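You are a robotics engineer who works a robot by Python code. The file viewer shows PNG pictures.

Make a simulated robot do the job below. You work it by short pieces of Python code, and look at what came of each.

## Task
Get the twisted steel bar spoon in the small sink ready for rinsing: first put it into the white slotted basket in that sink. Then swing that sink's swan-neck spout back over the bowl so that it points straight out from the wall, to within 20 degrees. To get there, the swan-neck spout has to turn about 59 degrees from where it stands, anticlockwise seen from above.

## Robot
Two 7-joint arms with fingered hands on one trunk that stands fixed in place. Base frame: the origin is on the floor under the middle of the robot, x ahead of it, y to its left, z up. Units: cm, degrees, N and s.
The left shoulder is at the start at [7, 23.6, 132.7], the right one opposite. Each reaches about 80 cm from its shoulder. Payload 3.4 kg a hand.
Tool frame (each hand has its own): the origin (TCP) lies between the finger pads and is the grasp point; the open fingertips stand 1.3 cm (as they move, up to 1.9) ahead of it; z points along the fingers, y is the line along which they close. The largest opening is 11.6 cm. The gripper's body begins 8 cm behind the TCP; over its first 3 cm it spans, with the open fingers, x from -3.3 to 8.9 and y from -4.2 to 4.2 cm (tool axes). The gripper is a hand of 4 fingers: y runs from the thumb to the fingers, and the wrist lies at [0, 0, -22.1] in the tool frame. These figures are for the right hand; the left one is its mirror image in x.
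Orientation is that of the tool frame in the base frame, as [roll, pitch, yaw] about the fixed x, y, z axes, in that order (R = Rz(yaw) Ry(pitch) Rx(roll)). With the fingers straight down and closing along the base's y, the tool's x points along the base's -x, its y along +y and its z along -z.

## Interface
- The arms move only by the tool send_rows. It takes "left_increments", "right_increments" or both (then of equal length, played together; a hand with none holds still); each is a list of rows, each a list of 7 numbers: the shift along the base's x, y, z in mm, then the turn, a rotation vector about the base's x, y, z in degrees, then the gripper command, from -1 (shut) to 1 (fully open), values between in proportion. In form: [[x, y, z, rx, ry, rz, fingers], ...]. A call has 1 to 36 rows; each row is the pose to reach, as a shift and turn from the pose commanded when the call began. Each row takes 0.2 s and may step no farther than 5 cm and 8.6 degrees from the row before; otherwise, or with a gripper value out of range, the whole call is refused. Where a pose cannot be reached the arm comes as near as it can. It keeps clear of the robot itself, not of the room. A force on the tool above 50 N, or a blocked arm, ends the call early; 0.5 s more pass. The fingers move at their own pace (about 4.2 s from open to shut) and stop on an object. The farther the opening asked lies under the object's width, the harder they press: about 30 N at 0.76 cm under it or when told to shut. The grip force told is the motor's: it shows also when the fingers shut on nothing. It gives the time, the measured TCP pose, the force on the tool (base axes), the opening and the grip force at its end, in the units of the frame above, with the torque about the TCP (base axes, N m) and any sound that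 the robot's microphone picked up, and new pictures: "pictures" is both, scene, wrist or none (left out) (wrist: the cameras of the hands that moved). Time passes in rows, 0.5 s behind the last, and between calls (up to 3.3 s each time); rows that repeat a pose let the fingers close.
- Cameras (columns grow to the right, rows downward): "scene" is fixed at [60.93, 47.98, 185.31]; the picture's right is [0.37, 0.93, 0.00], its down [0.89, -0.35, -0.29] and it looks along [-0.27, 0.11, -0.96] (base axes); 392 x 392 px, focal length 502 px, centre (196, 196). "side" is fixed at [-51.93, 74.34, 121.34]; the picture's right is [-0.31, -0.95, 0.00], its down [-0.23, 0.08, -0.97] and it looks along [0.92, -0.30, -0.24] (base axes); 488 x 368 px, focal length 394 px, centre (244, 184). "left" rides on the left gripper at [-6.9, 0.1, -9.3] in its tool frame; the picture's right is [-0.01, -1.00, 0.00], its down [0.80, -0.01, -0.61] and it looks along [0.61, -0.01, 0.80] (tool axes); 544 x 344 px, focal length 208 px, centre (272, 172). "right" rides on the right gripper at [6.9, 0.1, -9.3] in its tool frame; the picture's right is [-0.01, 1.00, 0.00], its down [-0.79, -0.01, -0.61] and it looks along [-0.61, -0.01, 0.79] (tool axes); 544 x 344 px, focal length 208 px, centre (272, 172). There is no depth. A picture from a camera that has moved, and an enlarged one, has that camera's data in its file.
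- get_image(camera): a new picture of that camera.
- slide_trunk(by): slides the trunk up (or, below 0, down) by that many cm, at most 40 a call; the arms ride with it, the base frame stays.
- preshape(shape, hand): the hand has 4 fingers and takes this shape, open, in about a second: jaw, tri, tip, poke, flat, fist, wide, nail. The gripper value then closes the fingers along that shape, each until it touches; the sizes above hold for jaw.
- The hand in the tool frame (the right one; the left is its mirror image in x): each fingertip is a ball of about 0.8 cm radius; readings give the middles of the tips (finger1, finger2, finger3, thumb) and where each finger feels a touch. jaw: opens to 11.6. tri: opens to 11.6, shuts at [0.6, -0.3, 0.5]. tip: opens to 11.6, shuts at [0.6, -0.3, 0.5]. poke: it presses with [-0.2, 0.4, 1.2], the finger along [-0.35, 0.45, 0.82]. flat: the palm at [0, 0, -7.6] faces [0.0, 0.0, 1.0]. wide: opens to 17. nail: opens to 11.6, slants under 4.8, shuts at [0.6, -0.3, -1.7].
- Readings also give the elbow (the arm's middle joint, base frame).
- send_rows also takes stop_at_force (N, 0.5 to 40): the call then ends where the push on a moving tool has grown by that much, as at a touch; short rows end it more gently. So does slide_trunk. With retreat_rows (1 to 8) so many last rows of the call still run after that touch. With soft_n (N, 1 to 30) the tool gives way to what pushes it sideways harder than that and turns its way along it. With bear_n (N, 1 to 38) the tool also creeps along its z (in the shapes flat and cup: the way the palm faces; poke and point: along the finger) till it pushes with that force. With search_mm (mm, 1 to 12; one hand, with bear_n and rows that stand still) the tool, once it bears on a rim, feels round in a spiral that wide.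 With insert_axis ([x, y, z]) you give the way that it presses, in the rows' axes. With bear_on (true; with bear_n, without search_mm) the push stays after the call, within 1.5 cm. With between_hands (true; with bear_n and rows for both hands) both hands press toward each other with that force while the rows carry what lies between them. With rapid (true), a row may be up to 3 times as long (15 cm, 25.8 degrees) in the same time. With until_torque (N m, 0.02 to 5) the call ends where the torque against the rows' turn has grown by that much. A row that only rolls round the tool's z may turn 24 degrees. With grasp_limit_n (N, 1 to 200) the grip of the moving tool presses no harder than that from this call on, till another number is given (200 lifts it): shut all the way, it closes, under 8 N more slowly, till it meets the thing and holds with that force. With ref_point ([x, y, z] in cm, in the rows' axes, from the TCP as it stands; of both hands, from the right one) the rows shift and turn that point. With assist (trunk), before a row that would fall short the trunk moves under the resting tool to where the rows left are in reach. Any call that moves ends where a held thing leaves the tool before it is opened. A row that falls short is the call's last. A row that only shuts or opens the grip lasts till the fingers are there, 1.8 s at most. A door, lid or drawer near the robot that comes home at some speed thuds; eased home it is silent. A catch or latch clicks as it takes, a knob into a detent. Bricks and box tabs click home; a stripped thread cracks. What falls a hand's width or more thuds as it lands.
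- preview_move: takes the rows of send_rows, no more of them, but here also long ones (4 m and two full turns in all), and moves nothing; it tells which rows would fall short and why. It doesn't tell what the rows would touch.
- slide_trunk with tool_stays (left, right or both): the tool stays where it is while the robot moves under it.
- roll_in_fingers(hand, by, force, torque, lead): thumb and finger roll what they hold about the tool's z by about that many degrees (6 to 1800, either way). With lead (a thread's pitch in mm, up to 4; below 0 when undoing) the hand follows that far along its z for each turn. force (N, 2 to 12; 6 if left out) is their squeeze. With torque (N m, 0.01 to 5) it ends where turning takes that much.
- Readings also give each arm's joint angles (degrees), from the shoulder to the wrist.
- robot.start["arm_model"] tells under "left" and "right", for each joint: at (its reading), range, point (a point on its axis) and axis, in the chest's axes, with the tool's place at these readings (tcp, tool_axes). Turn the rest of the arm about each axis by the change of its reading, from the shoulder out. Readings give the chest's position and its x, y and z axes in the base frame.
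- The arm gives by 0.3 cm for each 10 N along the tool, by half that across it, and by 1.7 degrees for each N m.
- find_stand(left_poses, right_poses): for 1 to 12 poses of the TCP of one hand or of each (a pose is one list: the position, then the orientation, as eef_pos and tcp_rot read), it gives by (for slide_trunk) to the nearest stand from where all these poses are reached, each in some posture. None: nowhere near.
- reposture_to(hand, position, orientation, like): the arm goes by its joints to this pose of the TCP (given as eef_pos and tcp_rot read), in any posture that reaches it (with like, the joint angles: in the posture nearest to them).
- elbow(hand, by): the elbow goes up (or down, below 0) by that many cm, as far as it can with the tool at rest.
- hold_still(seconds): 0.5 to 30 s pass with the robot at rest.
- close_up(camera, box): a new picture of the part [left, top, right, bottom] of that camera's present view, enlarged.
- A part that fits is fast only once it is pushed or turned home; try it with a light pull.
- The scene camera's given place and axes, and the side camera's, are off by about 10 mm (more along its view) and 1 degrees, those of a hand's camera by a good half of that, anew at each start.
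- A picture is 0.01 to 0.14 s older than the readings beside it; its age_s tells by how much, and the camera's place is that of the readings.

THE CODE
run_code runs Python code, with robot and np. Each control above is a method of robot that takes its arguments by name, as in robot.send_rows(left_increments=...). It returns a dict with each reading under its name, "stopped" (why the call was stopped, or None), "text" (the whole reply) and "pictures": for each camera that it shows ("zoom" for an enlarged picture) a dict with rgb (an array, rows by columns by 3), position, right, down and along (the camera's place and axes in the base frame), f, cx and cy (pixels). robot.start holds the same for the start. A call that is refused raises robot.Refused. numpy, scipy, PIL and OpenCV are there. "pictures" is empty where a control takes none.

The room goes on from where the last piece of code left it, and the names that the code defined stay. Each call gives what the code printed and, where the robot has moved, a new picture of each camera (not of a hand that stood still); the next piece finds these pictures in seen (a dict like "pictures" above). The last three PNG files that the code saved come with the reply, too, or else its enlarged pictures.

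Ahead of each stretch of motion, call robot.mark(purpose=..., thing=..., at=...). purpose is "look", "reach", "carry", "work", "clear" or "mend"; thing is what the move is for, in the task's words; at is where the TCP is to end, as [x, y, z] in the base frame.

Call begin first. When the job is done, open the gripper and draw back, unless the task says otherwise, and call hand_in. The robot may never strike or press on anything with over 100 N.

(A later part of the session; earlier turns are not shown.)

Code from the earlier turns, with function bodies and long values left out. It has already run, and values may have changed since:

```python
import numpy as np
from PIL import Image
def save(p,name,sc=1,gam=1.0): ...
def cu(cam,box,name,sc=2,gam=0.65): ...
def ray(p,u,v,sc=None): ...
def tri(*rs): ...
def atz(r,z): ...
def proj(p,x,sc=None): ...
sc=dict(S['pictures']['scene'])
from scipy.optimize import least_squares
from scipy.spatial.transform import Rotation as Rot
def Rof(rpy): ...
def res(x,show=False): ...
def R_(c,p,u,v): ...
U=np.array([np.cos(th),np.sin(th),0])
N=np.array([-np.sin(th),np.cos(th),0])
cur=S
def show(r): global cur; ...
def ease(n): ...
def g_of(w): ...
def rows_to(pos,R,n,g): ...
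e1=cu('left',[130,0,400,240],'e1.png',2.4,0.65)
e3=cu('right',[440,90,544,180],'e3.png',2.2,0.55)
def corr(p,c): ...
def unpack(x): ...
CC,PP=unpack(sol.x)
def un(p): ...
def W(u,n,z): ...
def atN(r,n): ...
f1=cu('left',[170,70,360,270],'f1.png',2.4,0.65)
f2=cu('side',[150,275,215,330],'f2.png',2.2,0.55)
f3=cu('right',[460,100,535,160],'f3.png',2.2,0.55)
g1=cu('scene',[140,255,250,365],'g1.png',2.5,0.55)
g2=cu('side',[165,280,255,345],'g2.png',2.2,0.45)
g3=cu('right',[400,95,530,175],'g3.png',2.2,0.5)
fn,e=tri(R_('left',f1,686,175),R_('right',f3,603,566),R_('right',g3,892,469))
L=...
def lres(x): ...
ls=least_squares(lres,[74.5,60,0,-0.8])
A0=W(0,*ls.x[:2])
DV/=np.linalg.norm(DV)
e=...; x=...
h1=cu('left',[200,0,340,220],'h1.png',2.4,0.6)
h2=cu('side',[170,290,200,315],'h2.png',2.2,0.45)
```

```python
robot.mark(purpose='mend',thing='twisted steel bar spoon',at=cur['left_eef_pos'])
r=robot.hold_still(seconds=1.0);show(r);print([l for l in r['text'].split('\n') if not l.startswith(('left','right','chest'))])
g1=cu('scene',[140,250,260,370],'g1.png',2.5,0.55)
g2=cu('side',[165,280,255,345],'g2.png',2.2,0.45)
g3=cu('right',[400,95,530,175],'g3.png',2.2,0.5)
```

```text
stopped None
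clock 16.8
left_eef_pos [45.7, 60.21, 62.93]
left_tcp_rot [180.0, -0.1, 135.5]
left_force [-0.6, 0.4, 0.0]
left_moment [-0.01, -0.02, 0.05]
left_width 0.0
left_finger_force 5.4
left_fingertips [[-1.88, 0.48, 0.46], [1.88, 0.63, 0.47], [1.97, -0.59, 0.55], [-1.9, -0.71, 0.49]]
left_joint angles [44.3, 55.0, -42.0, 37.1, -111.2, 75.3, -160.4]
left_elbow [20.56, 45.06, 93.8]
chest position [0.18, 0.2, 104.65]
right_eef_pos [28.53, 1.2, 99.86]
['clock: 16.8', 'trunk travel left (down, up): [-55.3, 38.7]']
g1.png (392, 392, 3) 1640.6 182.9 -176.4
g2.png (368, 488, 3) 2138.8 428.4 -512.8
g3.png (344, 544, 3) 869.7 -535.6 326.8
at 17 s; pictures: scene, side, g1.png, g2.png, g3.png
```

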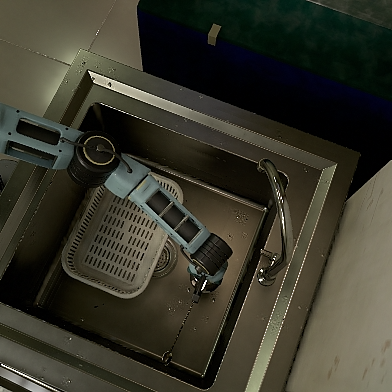

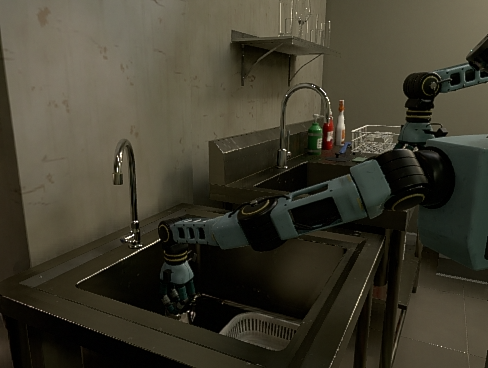

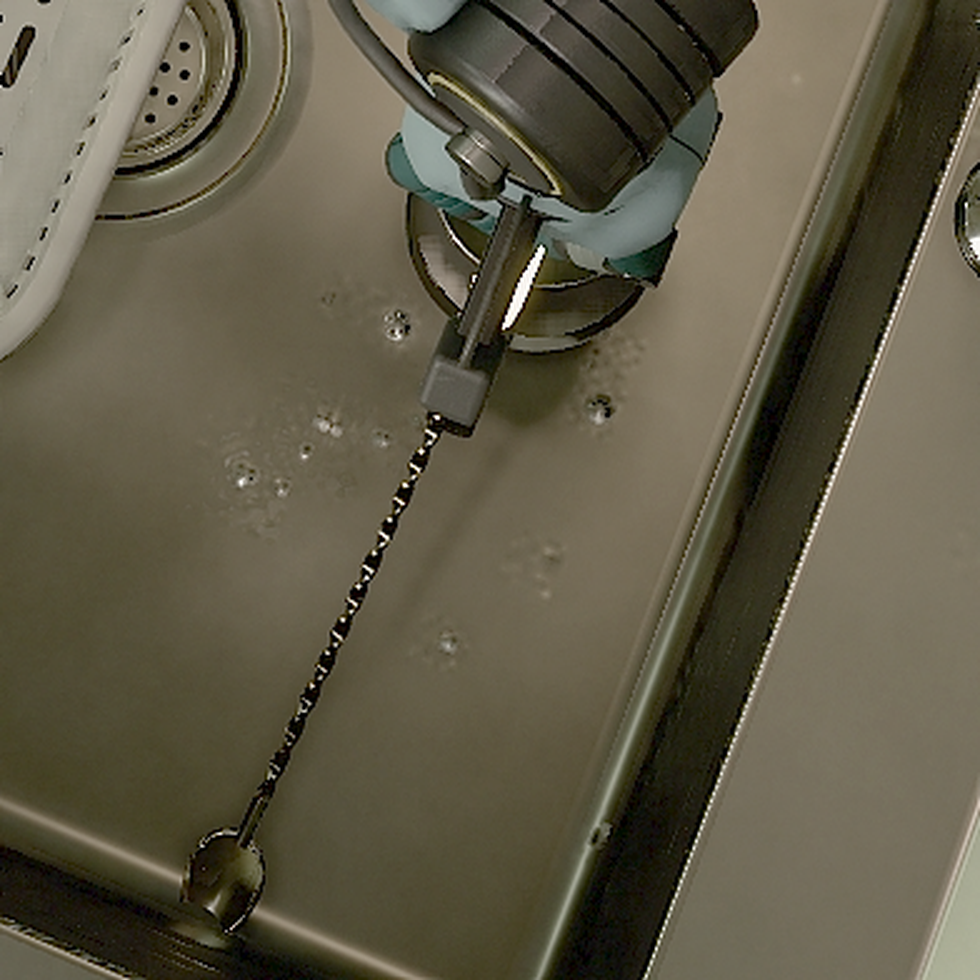

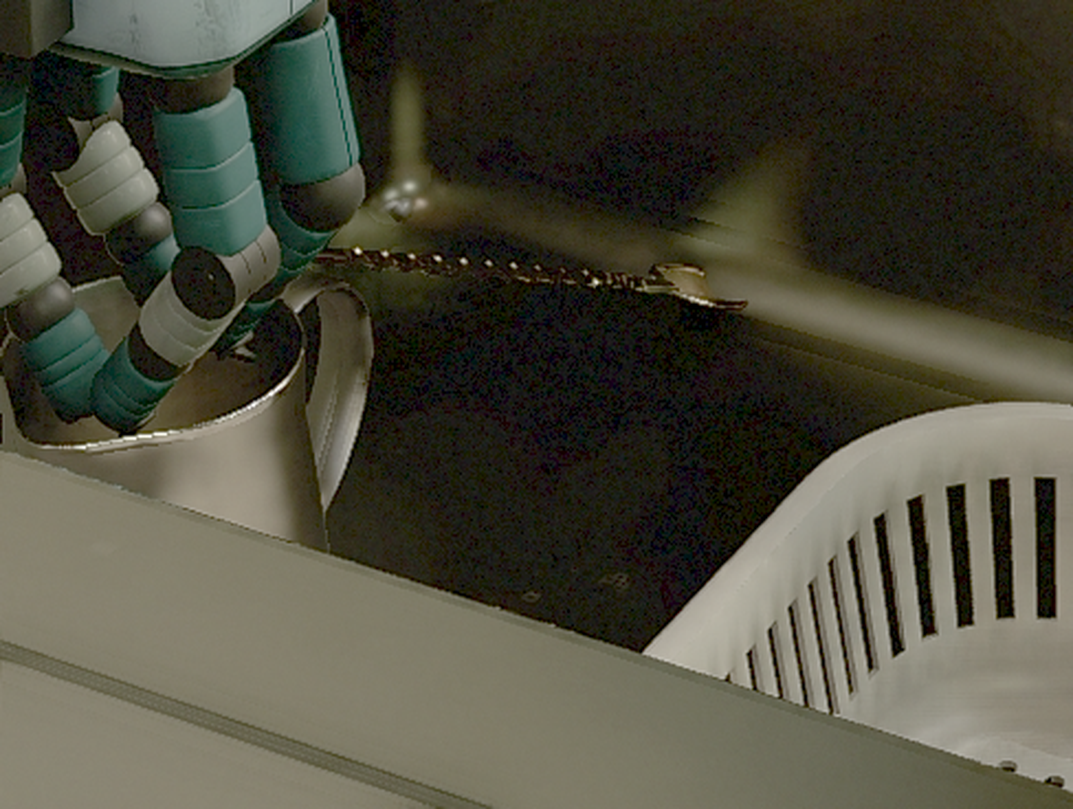

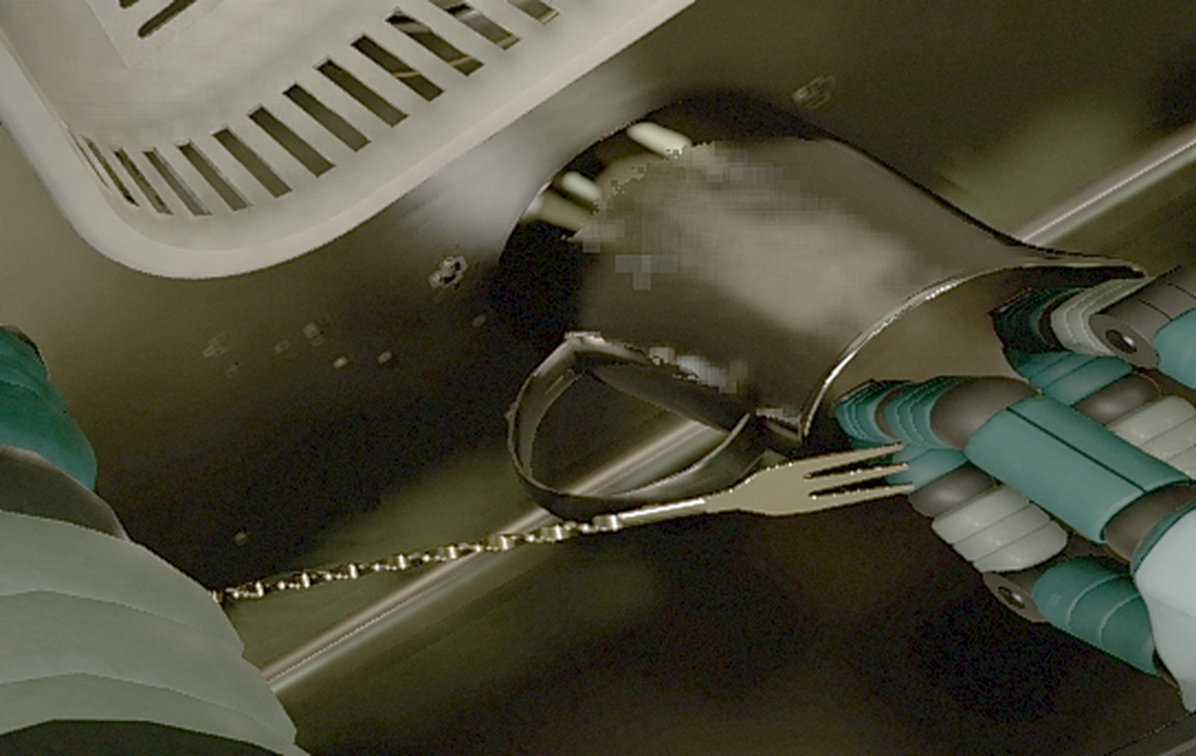

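```python
h1=cu('left',[200,0,340,220],'h1.png',2.4,0.6)
h3=cu('right',[440,120,510,165],'h3.png',2.2,0.5)
h2=cu('side',[180,290,235,320],'h2.png',2.2,0.45)
```

```text
h1.png (344, 544, 3) 325.0 275.1 268.9
h3.png (344, 544, 3) 1588.8 -1279.8 397.5
h2.png (368, 488, 3) 3499.8 567.9 -889.6
at 17 s; pictures: h1.png, h3.png, h2.png
```

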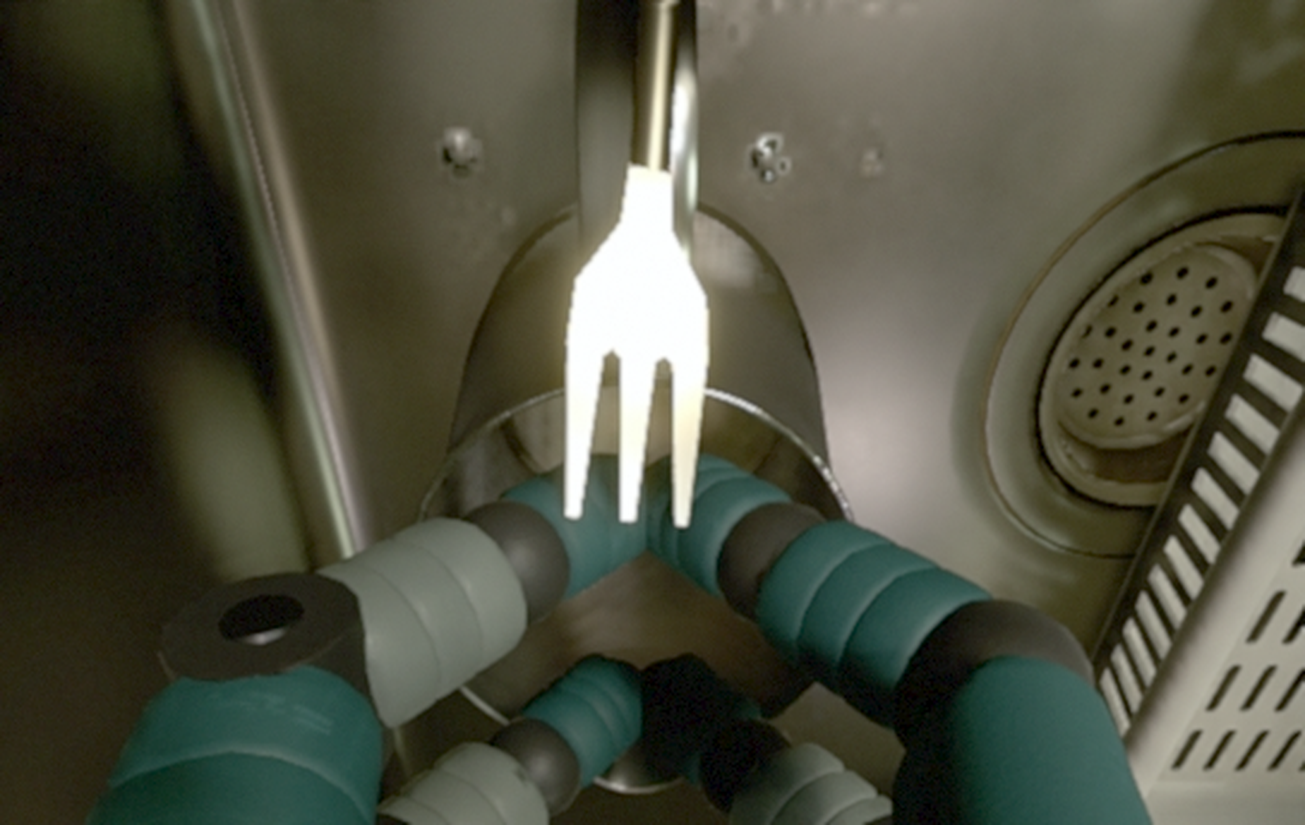

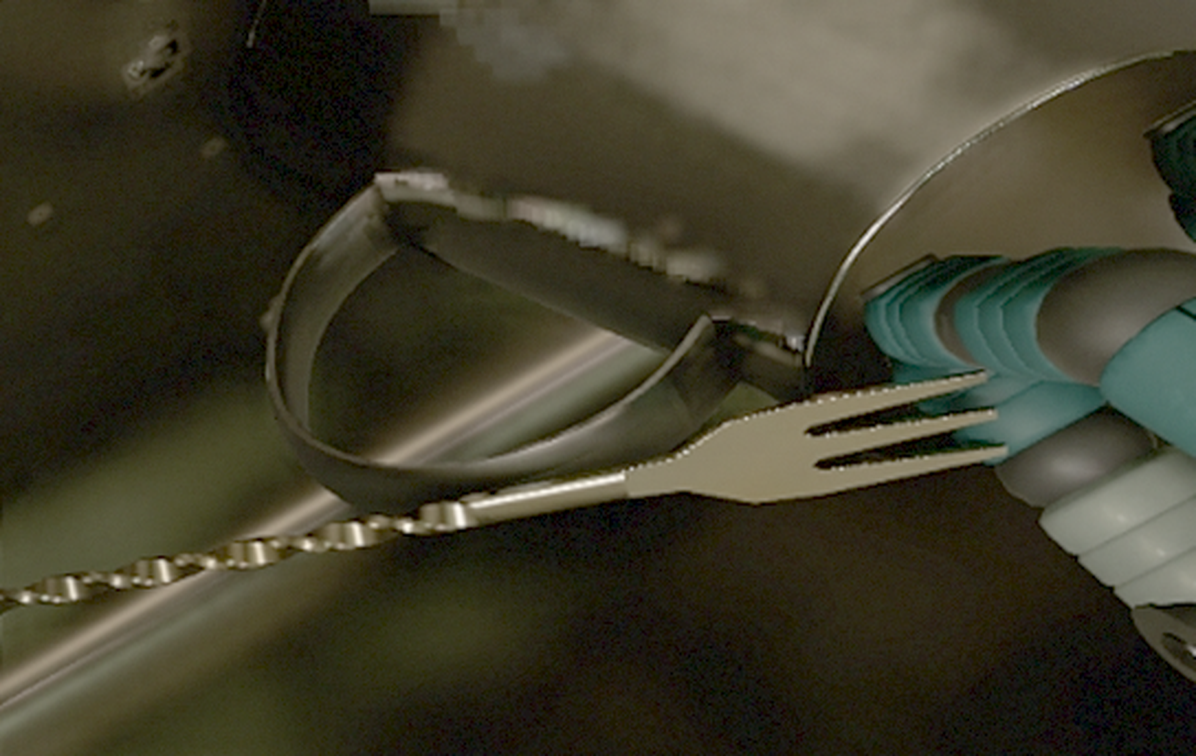

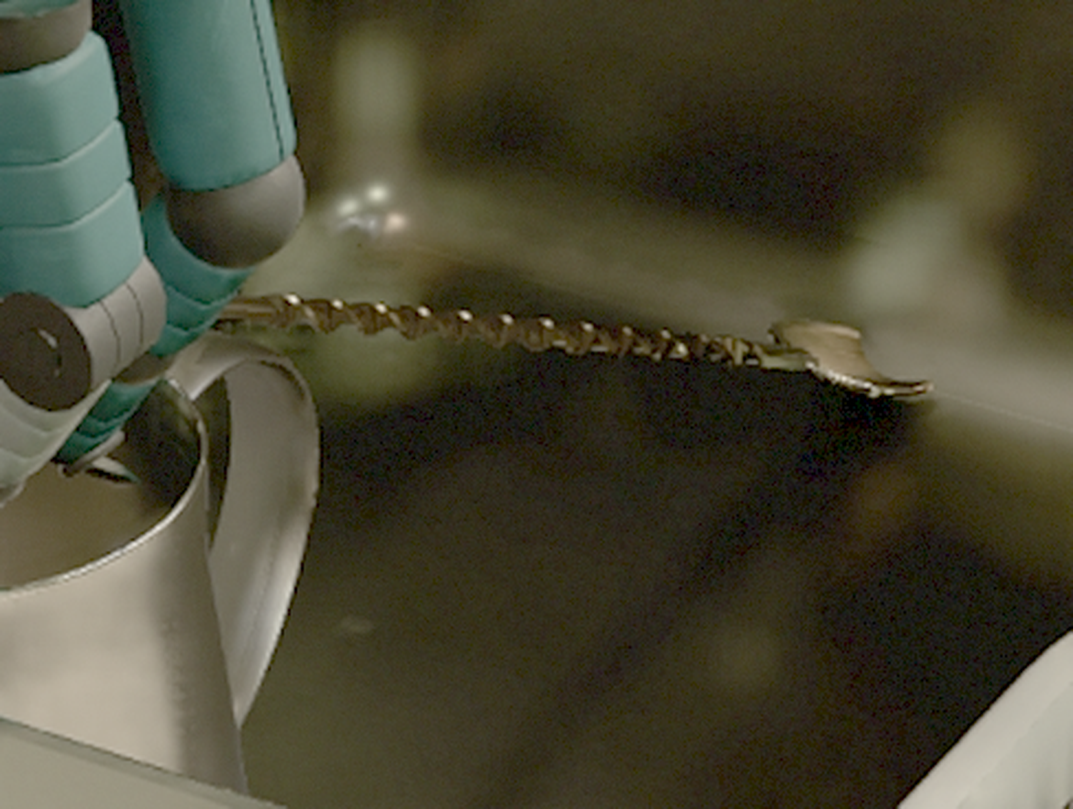

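```python
for nm,rs in dict(fneck=[R_('left',h1,650,168),R_('right',h3,627,484)],ftip=[R_('left',h1,629,521),R_('right',h3,996,414)],t_minus=[R_('left',h1,681,526),R_('right',h3,986,376)],t_plus=[R_('left',h1,573,517),R_('right',h3,1006,451)],
  bneck=[R_('scene',g1,243,843),R_('side',h2,808,357)]).items():
    x,e=tri(*rs);print(nm,un(x),e)
L=[R_('scene',g1,434,425),R_('scene',g1,372,565),R_('scene',g1,297,725),R_('scene',g1,243,843),R_('right',g3,240,592),R_('right',g3,400,562),R_('right',h3,60,588),R_('right',h3,350,534),R_('right',h3,627,484),
R_('side',h2,260,309),R_('side',h2,500,331),R_('side',h2,780,355),R_('left',h1,650,168),R_('left',h1,659,10),R_('left',h1,629,521)]
ls=least_squares(lres,[74.5,60,0,-0.8]);print(ls.x,np.round(ls.fun,2),np.degrees(np.arctan(ls.x[2:])))
A0=W(0,*ls.x[:2]);DV=W(1,*ls.x[2:]);DV/=np.linalg.norm(DV)
for nm,rr in[('bneck',R_('scene',g1,243,843)),('btip',R_('scene',g1,215,932))]:
    x,e=tri(rr,(A0,DV));print(nm,un(x),e)
print(h1['age_s'],h2['age_s'],h3['age_s'],g1['age_s'])
k1=cu('side',[140,200,260,320],'k1.png',2.2,0.55)
k2=cu('scene',[150,200,270,320],'k2.png',2.5,0.6)
k3=cu('side',[300,130,488,330],'k3.png',2.2,0.55)
```

```text
fneck [-3.85 74.58 62.29] [0.0, 0.0]
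ftip [-7.25 74.8  64.23] [0.04, 0.04]
t_minus [-7.41 74.18 64.06] [0.03, 0.03]
t_plus [-7.13 75.44 64.38] [0.03, 0.03]
bneck [12.01 73.68 53.08] [0.04, 0.04]
[ 7.44234888e+01  5.98918176e+01 -5.65156156e-02 -5.70601419e-01] [ 0.04  0.07 -0.01 -0.04  0.    0.03  0.01  0.04  0.09 -0.09 -0.06  0.02
 -0.06 -0.07 -0.03] [ -3.23466532 -29.70914204]
bneck [11.99 73.72 53.05] [0.02, 0.02]
btip [14.8  73.75 51.45] [0.15, 0.15]
0.014 0.036 0.035 0.027
k1.png (368, 488, 3) 1209.6 378.9 -49.1
k2.png (392, 392, 3) 1640.6 150.3 -13.1
k3.png (368, 488, 3) 725.8 39.0 99.4
at 17 s; pictures: k1.png, k2.png, k3.png
```

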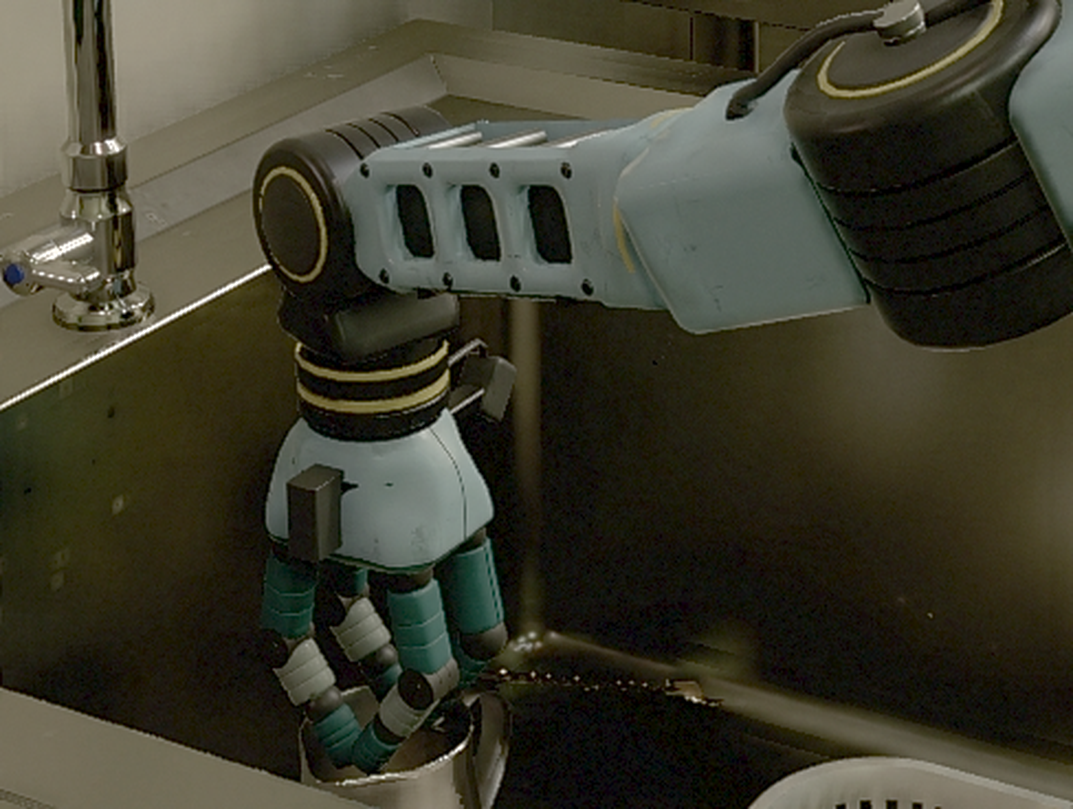

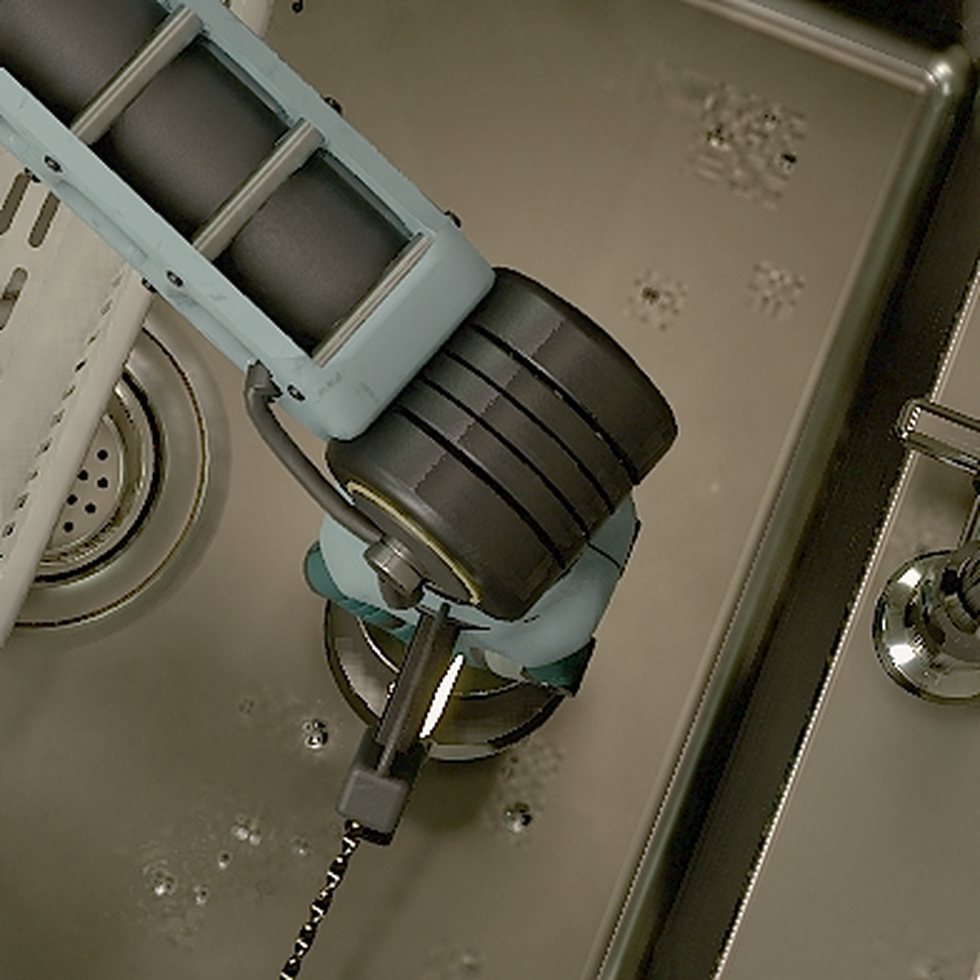

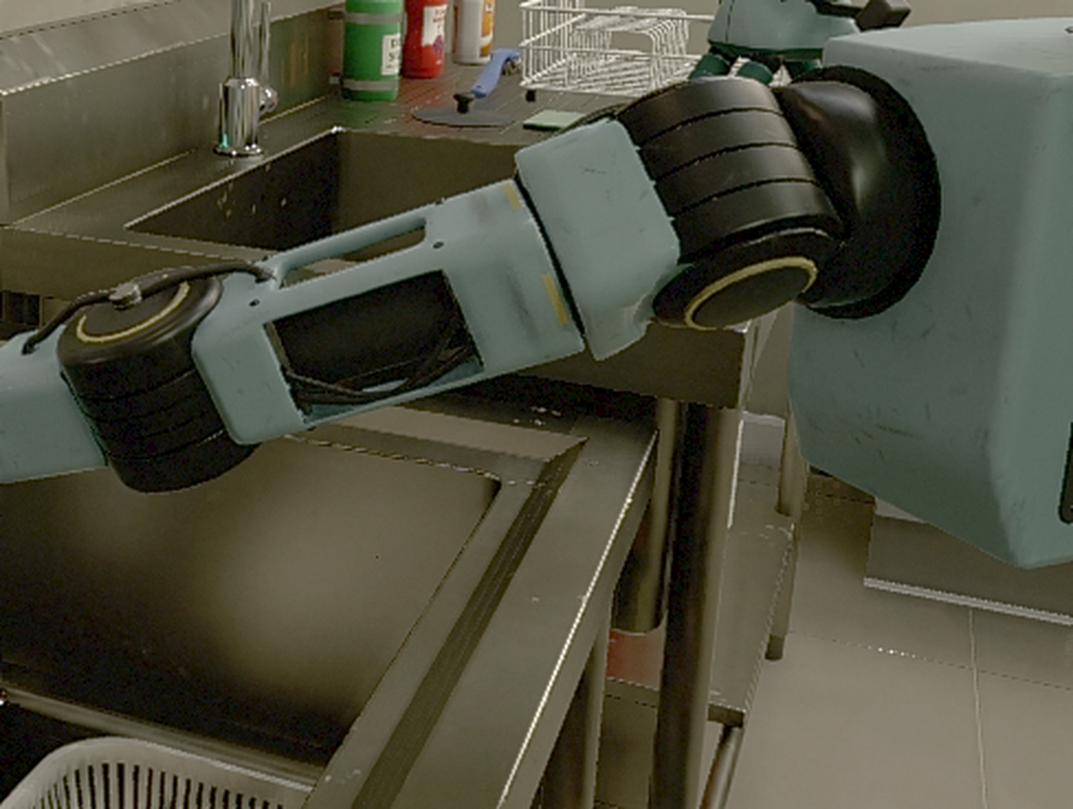

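```python
from scipy.interpolate import PchipInterpolator
def tool_R(yaw_off,tilt):
    Rz=Rot.from_euler('z',yaw_off,degrees=True).as_matrix();u=Rz@U;n=Rz@N;t=np.radians(tilt)
    z=u*np.sin(t)+np.array([0,0,-np.cos(t)]);x=np.cross(n,z)
    return np.array([x,n,z]).T
Rp=tool_R(-3.2,7)
def rodpt(u):return A0+DV*u/(DV@U)
near=np.array([-1.9,0,0.5])
Gp=rodpt(7.4)-Rp@near;print(un(Gp),Gp)
def path_rows(pts,ks,R,rk,gs):
    # pts: waypoints, ks: their row numbers; rk=(row from,row to) for the turn; gs: function of row
    p0=np.array(cur['left_eef_pos']);R0=Rof(cur['left_tcp_rot'])
    rv=np.degrees(Rot.from_matrix(R@R0.T).as_rotvec())
    P=np.vstack([p0,p0,pts,pts[-1]]);f=PchipInterpolator([-1,0,*ks,ks[-1]+1],P)
    out=[]
    for k in range(1,ks[-1]+1):
        t=np.clip((k-rk[0])/(rk[1]-rk[0]),0,1);s=t*t*(3-2*t)
        out.append([*map(float,(f(k)-p0)*10),*map(float,rv*s),float(gs(k))])
    return out
p0=np.array(cur['left_eef_pos'])
rows=path_rows([p0+W(-0.6,0,0.45),p0+W(-1.3,0,2.2),p0+W(-1.0,0,5.5),Gp+[0,0,15]],[3,5,8,18],Rp,(7,18),lambda k:-1 if k<6 else g_of(2.0))
pv=robot.preview_move(left_increments=rows);print(pv['text'])
if 'every row is in reach' in pv['text']:
    robot.mark(purpose='mend',thing='twisted steel bar spoon',at=list(map(float,Gp.round(1))))
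    r=robot.send_rows(left_increments=rows);show(r)
    if r['stopped'] is None:
        r=robot.slide_trunk(by=-10,stop_at_force=6);show(r)
    print(un(np.array(r['left_eef_pos'])))
    h1=cu('left',[130,0,400,300],'h1.png',2.4,0.6)
    h3=cu('right',[400,110,520,190],'h3.png',2.2,0.5)
    h2=cu('side',[175,265,245,320],'h2.png',2.2,0.45)
```

```text
[ 5.46 74.11 55.93] [56.00880293 48.84323545 55.93408842]
every row is in reach
left fingertips at the last pose, as now bent (base frame): [[57.8, 47.6, 70.8], [55.3, 50.5, 70.2], [54.4, 49.7, 70.2], [56.9, 46.8, 70.7]]
stopped None
clock 20.9
left_eef_pos [56.2, 48.65, 70.79]
left_tcp_rot [-179.9, 6.9, 132.1]
left_force [-1.1, -0.9, 0.2]
left_moment [-0.02, 0.02, 0.01]
left_width 1.94
left_finger_force 0.1
left_fingertips [[-1.89, 1.79, 0.53], [1.84, 1.85, 0.58], [1.98, -1.8, 0.51], [-1.86, -1.77, 0.52]]
left_joint angles [57.1, 47.2, -44.2, 44.5, -113.4, 84.3, -149.3]
left_elbow [25.0, 42.3, 95.77]
chest position [0.21, 0.17, 104.65]
right_eef_pos [28.53, 1.2, 99.86]
stopped None
clock 27.6
left_eef_pos [56.05, 48.67, 60.98]
left_tcp_rot [-179.9, 6.9, 132.1]
left_force [-0.4, 0.7, -0.4]
left_moment [0.04, 0.0, 0.03]
left_width 1.94
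left_finger_force 0.1
left_fingertips [[-1.89, 1.79, 0.53], [1.84, 1.85, 0.58], [1.98, -1.8, 0.51], [-1.86, -1.77, 0.52]]
left_joint angles [57.2, 47.2, -44.1, 44.6, -113.4, 84.5, -149.3]
left_elbow [25.11, 42.27, 85.46]
chest position [0.15, 0.25, 94.73]
right_eef_pos [28.57, 1.24, 90.04]
[ 5.61 74.02 60.98]
h1.png (344, 544, 3) 238.3 280.0 197.2
h3.png (344, 544, 3) 893.7 -536.4 266.6
h2.png (368, 488, 3) 2639.2 471.5 -542.0
at 28 s; pictures: scene, right, left, side, h1.png, h3.png, h2.png
```

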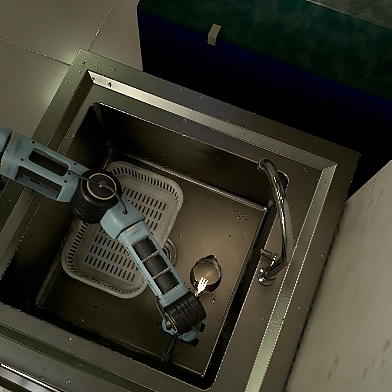

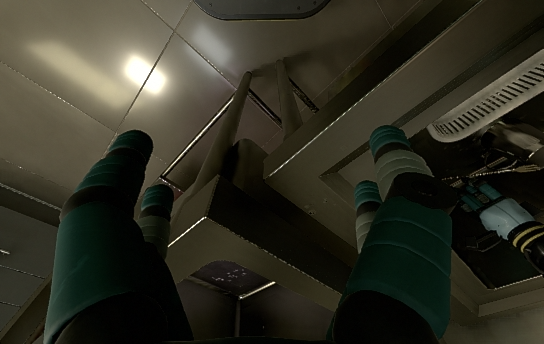

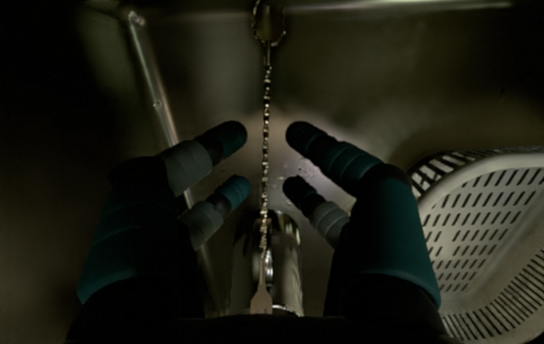

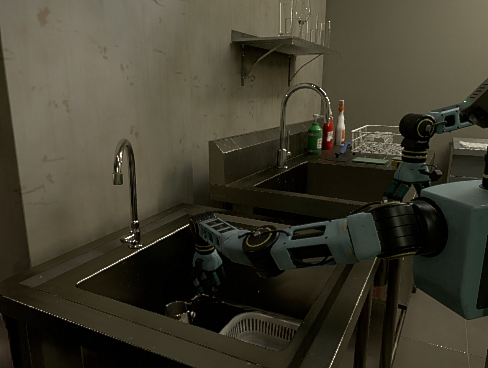

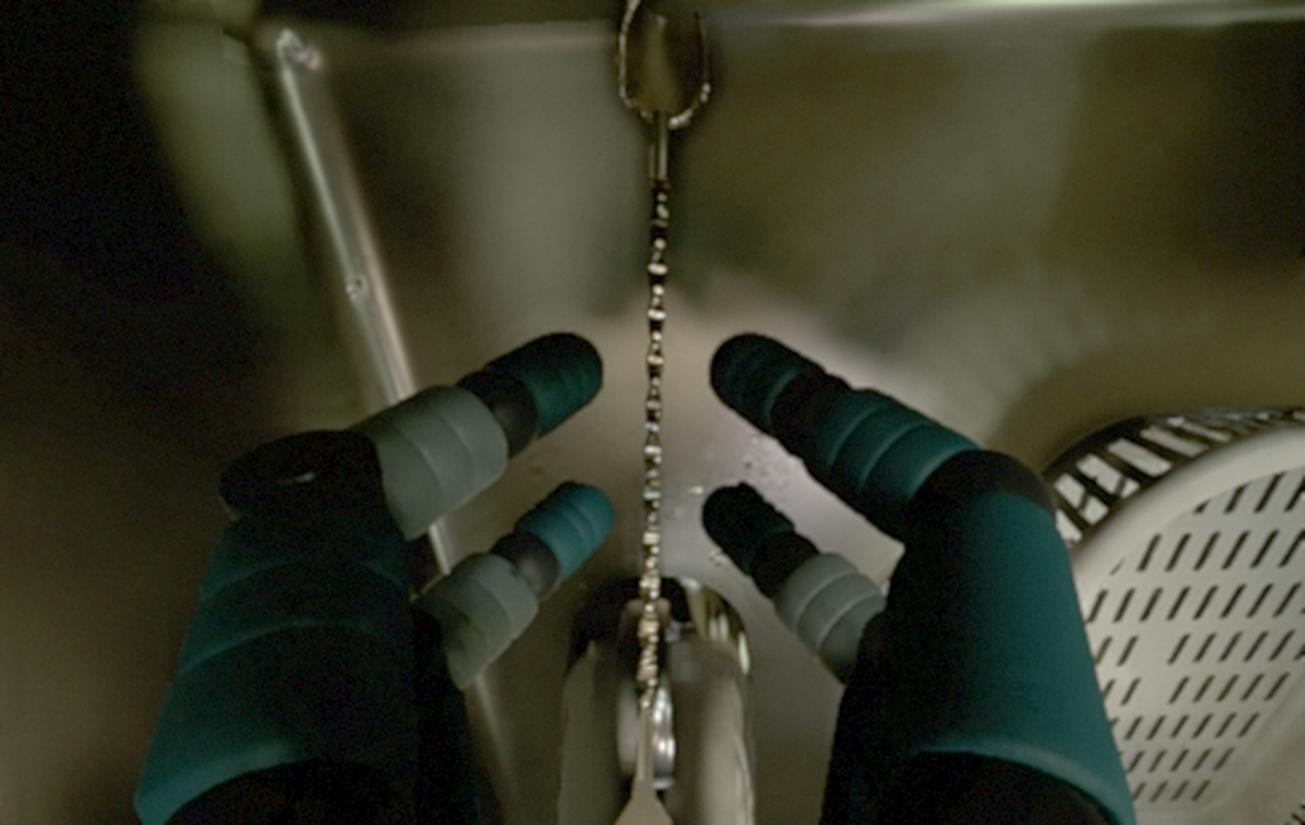

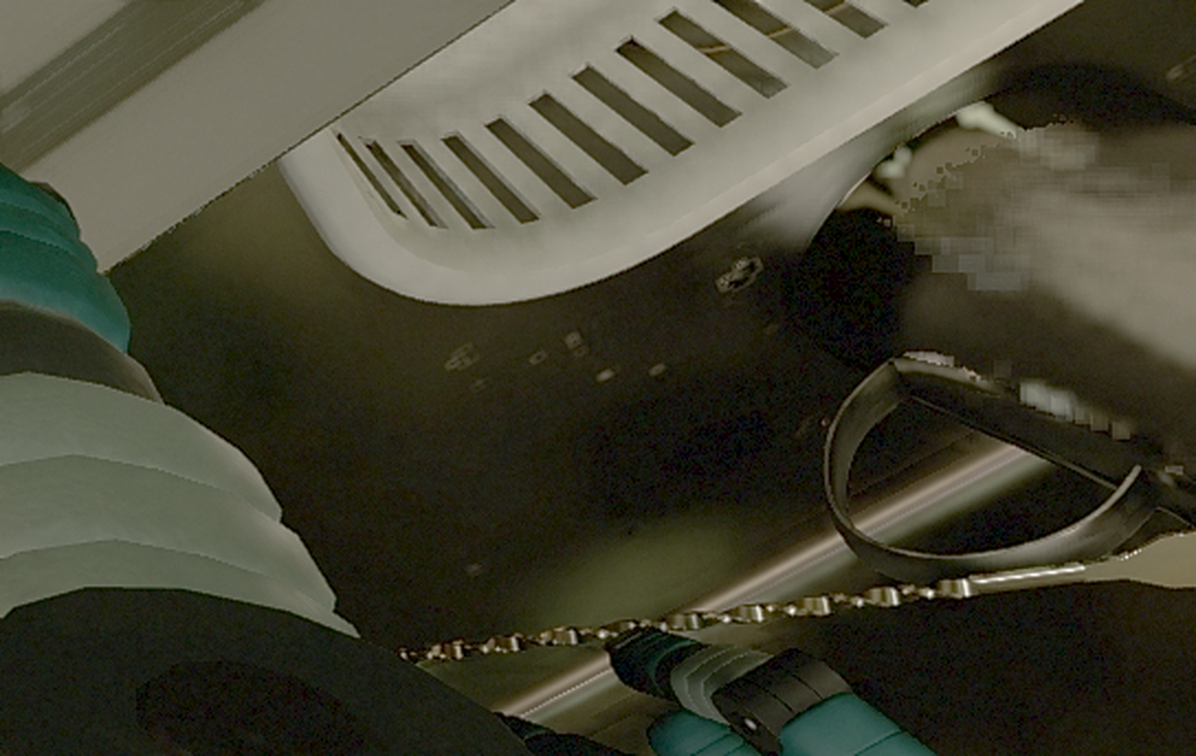

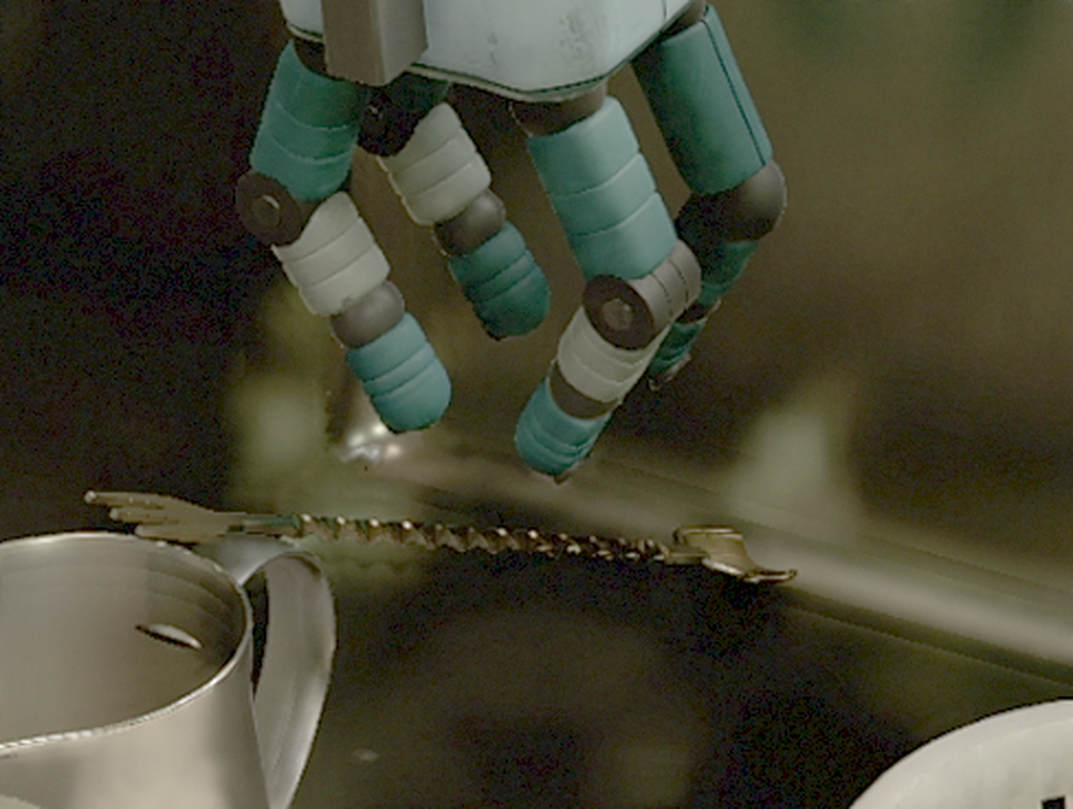

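```python
def tipsW(r=None):
    r=r or cur;R=Rof(r['left_tcp_rot']);P=np.array(r['left_eef_pos']);return [P+R@np.array(t) for t in r['left_fingertips']]
T=tipsW()
for t in T:print(un(t),'side',proj(corr(h2,CC['side']),t),'left',proj(corr(h1,CC['left']),t),'right',proj(corr(h3,CC['right']),t))
L=[R_('right',h3,440,652),R_('right',h3,565,637),R_('right',h3,750,613),R_('right',h3,885,597),R_('right',h3,1083,573),
R_('side',h2,270,524),R_('side',h2,440,536),R_('side',h2,560,544),R_('side',h2,680,552),R_('left',h1,659,115),R_('left',h1,656,313),R_('left',h1,651,540),R_('left',h1,644,780)]
ls=least_squares(lres,[74.5,60,0,-0.8]);print(ls.x,np.round(ls.fun,2),np.degrees(np.arctan(ls.x[2:])))
print('old',un(rodpt(7.4)))
A0=W(0,*ls.x[:2]);DV=W(1,*ls.x[2:]);DV/=np.linalg.norm(DV);print('new',un(rodpt(7.4)))
x,e=tri(R_('left',h1,659,112),R_('side',h2,702,553));print('bneck',un(x),e)
x,e=tri(R_('left',h1,644,780),R_('right',h3,1083,573));print('fneck',un(x),e)
for u,v in[(440,536),(560,544),(680,552)]:
    x=tri(R_('side',h2,u,v),(A0,DV))[0];print('side only',un(atN(R_('side',h2,u,v),rodpt(x@U)@N)),un(x))
Gp=rodpt(7.4)-Rp@near;print(un(Gp))
print(robot.preview_move(left_increments=rows_to(Gp,Rp,6,g_of(1.4)))['text'])
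```

```text
[ 7.64 75.7  60.68] side [516.6 306.5] left [564.2 370. ] right [530.  814.6]
[ 3.96 75.96 60.18] side [413.5 401.7] left [578.2 512.9] right [667.6 733. ]
[ 3.61 72.33 60.24] side [553.9 447.5] left [733.3 520.1] right [638.2 652.8]
[ 7.41 72.15 60.69] side [654.7 348.2] left [746.8 373.1] right [491.7 741.7]
[74.59940747 59.63408562 -0.07883535 -0.54944886] [-0.02  0.   -0.01  0.02  0.05 -0.03 -0.02  0.    0.02  0.03 -0.02 -0.03
  0.  ] [ -4.50760997 -28.786544  ]
old [ 7.4  74.01 55.67]
new [ 7.4  74.02 55.57]
bneck [12.05 73.69 53.05] [0.01, 0.01]
fneck [-4.15 74.96 61.86] [0.1, 0.1]
side only [ 2.47 74.4  58.25] [ 2.47 74.4  58.27]
side only [ 6.65 74.08 55.98] [ 6.65 74.08 55.98]
side only [11.11 73.72 53.55] [11.11 73.73 53.54]
[ 5.46 74.12 55.83]
every row is in reach
left fingertips at the last pose, as now bent (base frame): [[58.8, 48.6, 55.5], [56.2, 51.4, 55.0], [53.6, 49.0, 55.0], [56.1, 46.2, 55.5]]
at 28 s; pictures: scene, side
```

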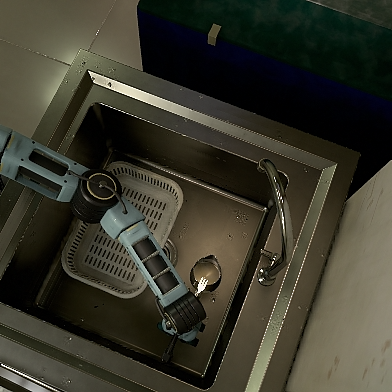

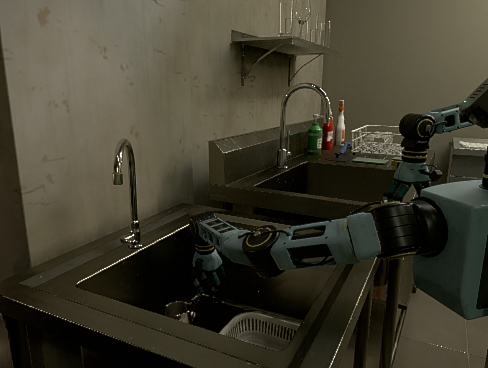

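```python
from PIL import ImageDraw
Rp=tool_R(-4.4,7)
Gp=rodpt(7.4)-Rp@near
rows=rows_to(Gp,Rp,8,g_of(1.4))
r=robot.send_rows(left_increments=rows,stop_at_force=5);show(r);print(un(np.array(r['left_eef_pos'])),un(Gp))
def overlay(name,cam,p,pts,rad=0.8):
    im=Image.open(name);d=ImageDraw.Draw(im);q=corr(p,CC[cam])
    for t in pts:
        u,v=proj(q,t);rr=rad*q['f']*q['sc']/((t-q['position'])@q['along'])
        d.ellipse([u-rr,v-rr,u+rr,v+rr],outline=(255,0,0));d.ellipse([u-2,v-2,u+2,v+2],fill=(255,0,0))
    im.save(name)
T=tipsW();print([un(t) for t in T])
h1=cu('left',[200,40,340,240],'h1.png',2.4,0.5)
h3=cu('right',[420,140,500,200],'h3.png',2.2,0.45)
h2=cu('side',[190,280,235,315],'h2.png',2.2,0.45)
overlay('h2.png','side',h2,T);overlay('h1.png','left',h1,T);overlay('h3.png','right',h3,T)
```

```text
stopped None
clock 30.3
left_eef_pos [56.23, 48.96, 55.69]
left_tcp_rot [-179.9, 7.0, 130.6]
left_force [1.0, -0.3, -0.2]
left_moment [-0.03, -0.01, 0.02]
left_width 1.42
left_finger_force 0.1
left_fingertips [[-1.87, 1.55, 0.44], [1.86, 1.55, 0.36], [1.87, -1.54, 0.36], [-1.89, -1.49, 0.51]]
left_joint angles [57.0, 41.6, -45.5, 32.2, -113.6, 77.3, -156.8]
left_elbow [26.38, 40.06, 84.66]
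chest position [0.16, 0.24, 94.74]
right_eef_pos [28.57, 1.23, 90.02]
[ 5.53 74.35 55.69] [ 5.46 74.17 55.83]
[array([ 7.56, 75.74, 55.48]), array([ 3.86, 76.04, 55.1 ]), array([ 3.6 , 72.97, 55.11]), array([ 7.34, 72.71, 55.42])]
h1.png (344, 544, 3) 357.5 275.4 227.0
h3.png (344, 544, 3) 1191.6 -805.9 183.5
h2.png (368, 488, 3) 4147.3 575.2 -1009.4
at 30 s; pictures: scene, left, side, h2.png, h1.png, h3.png
```

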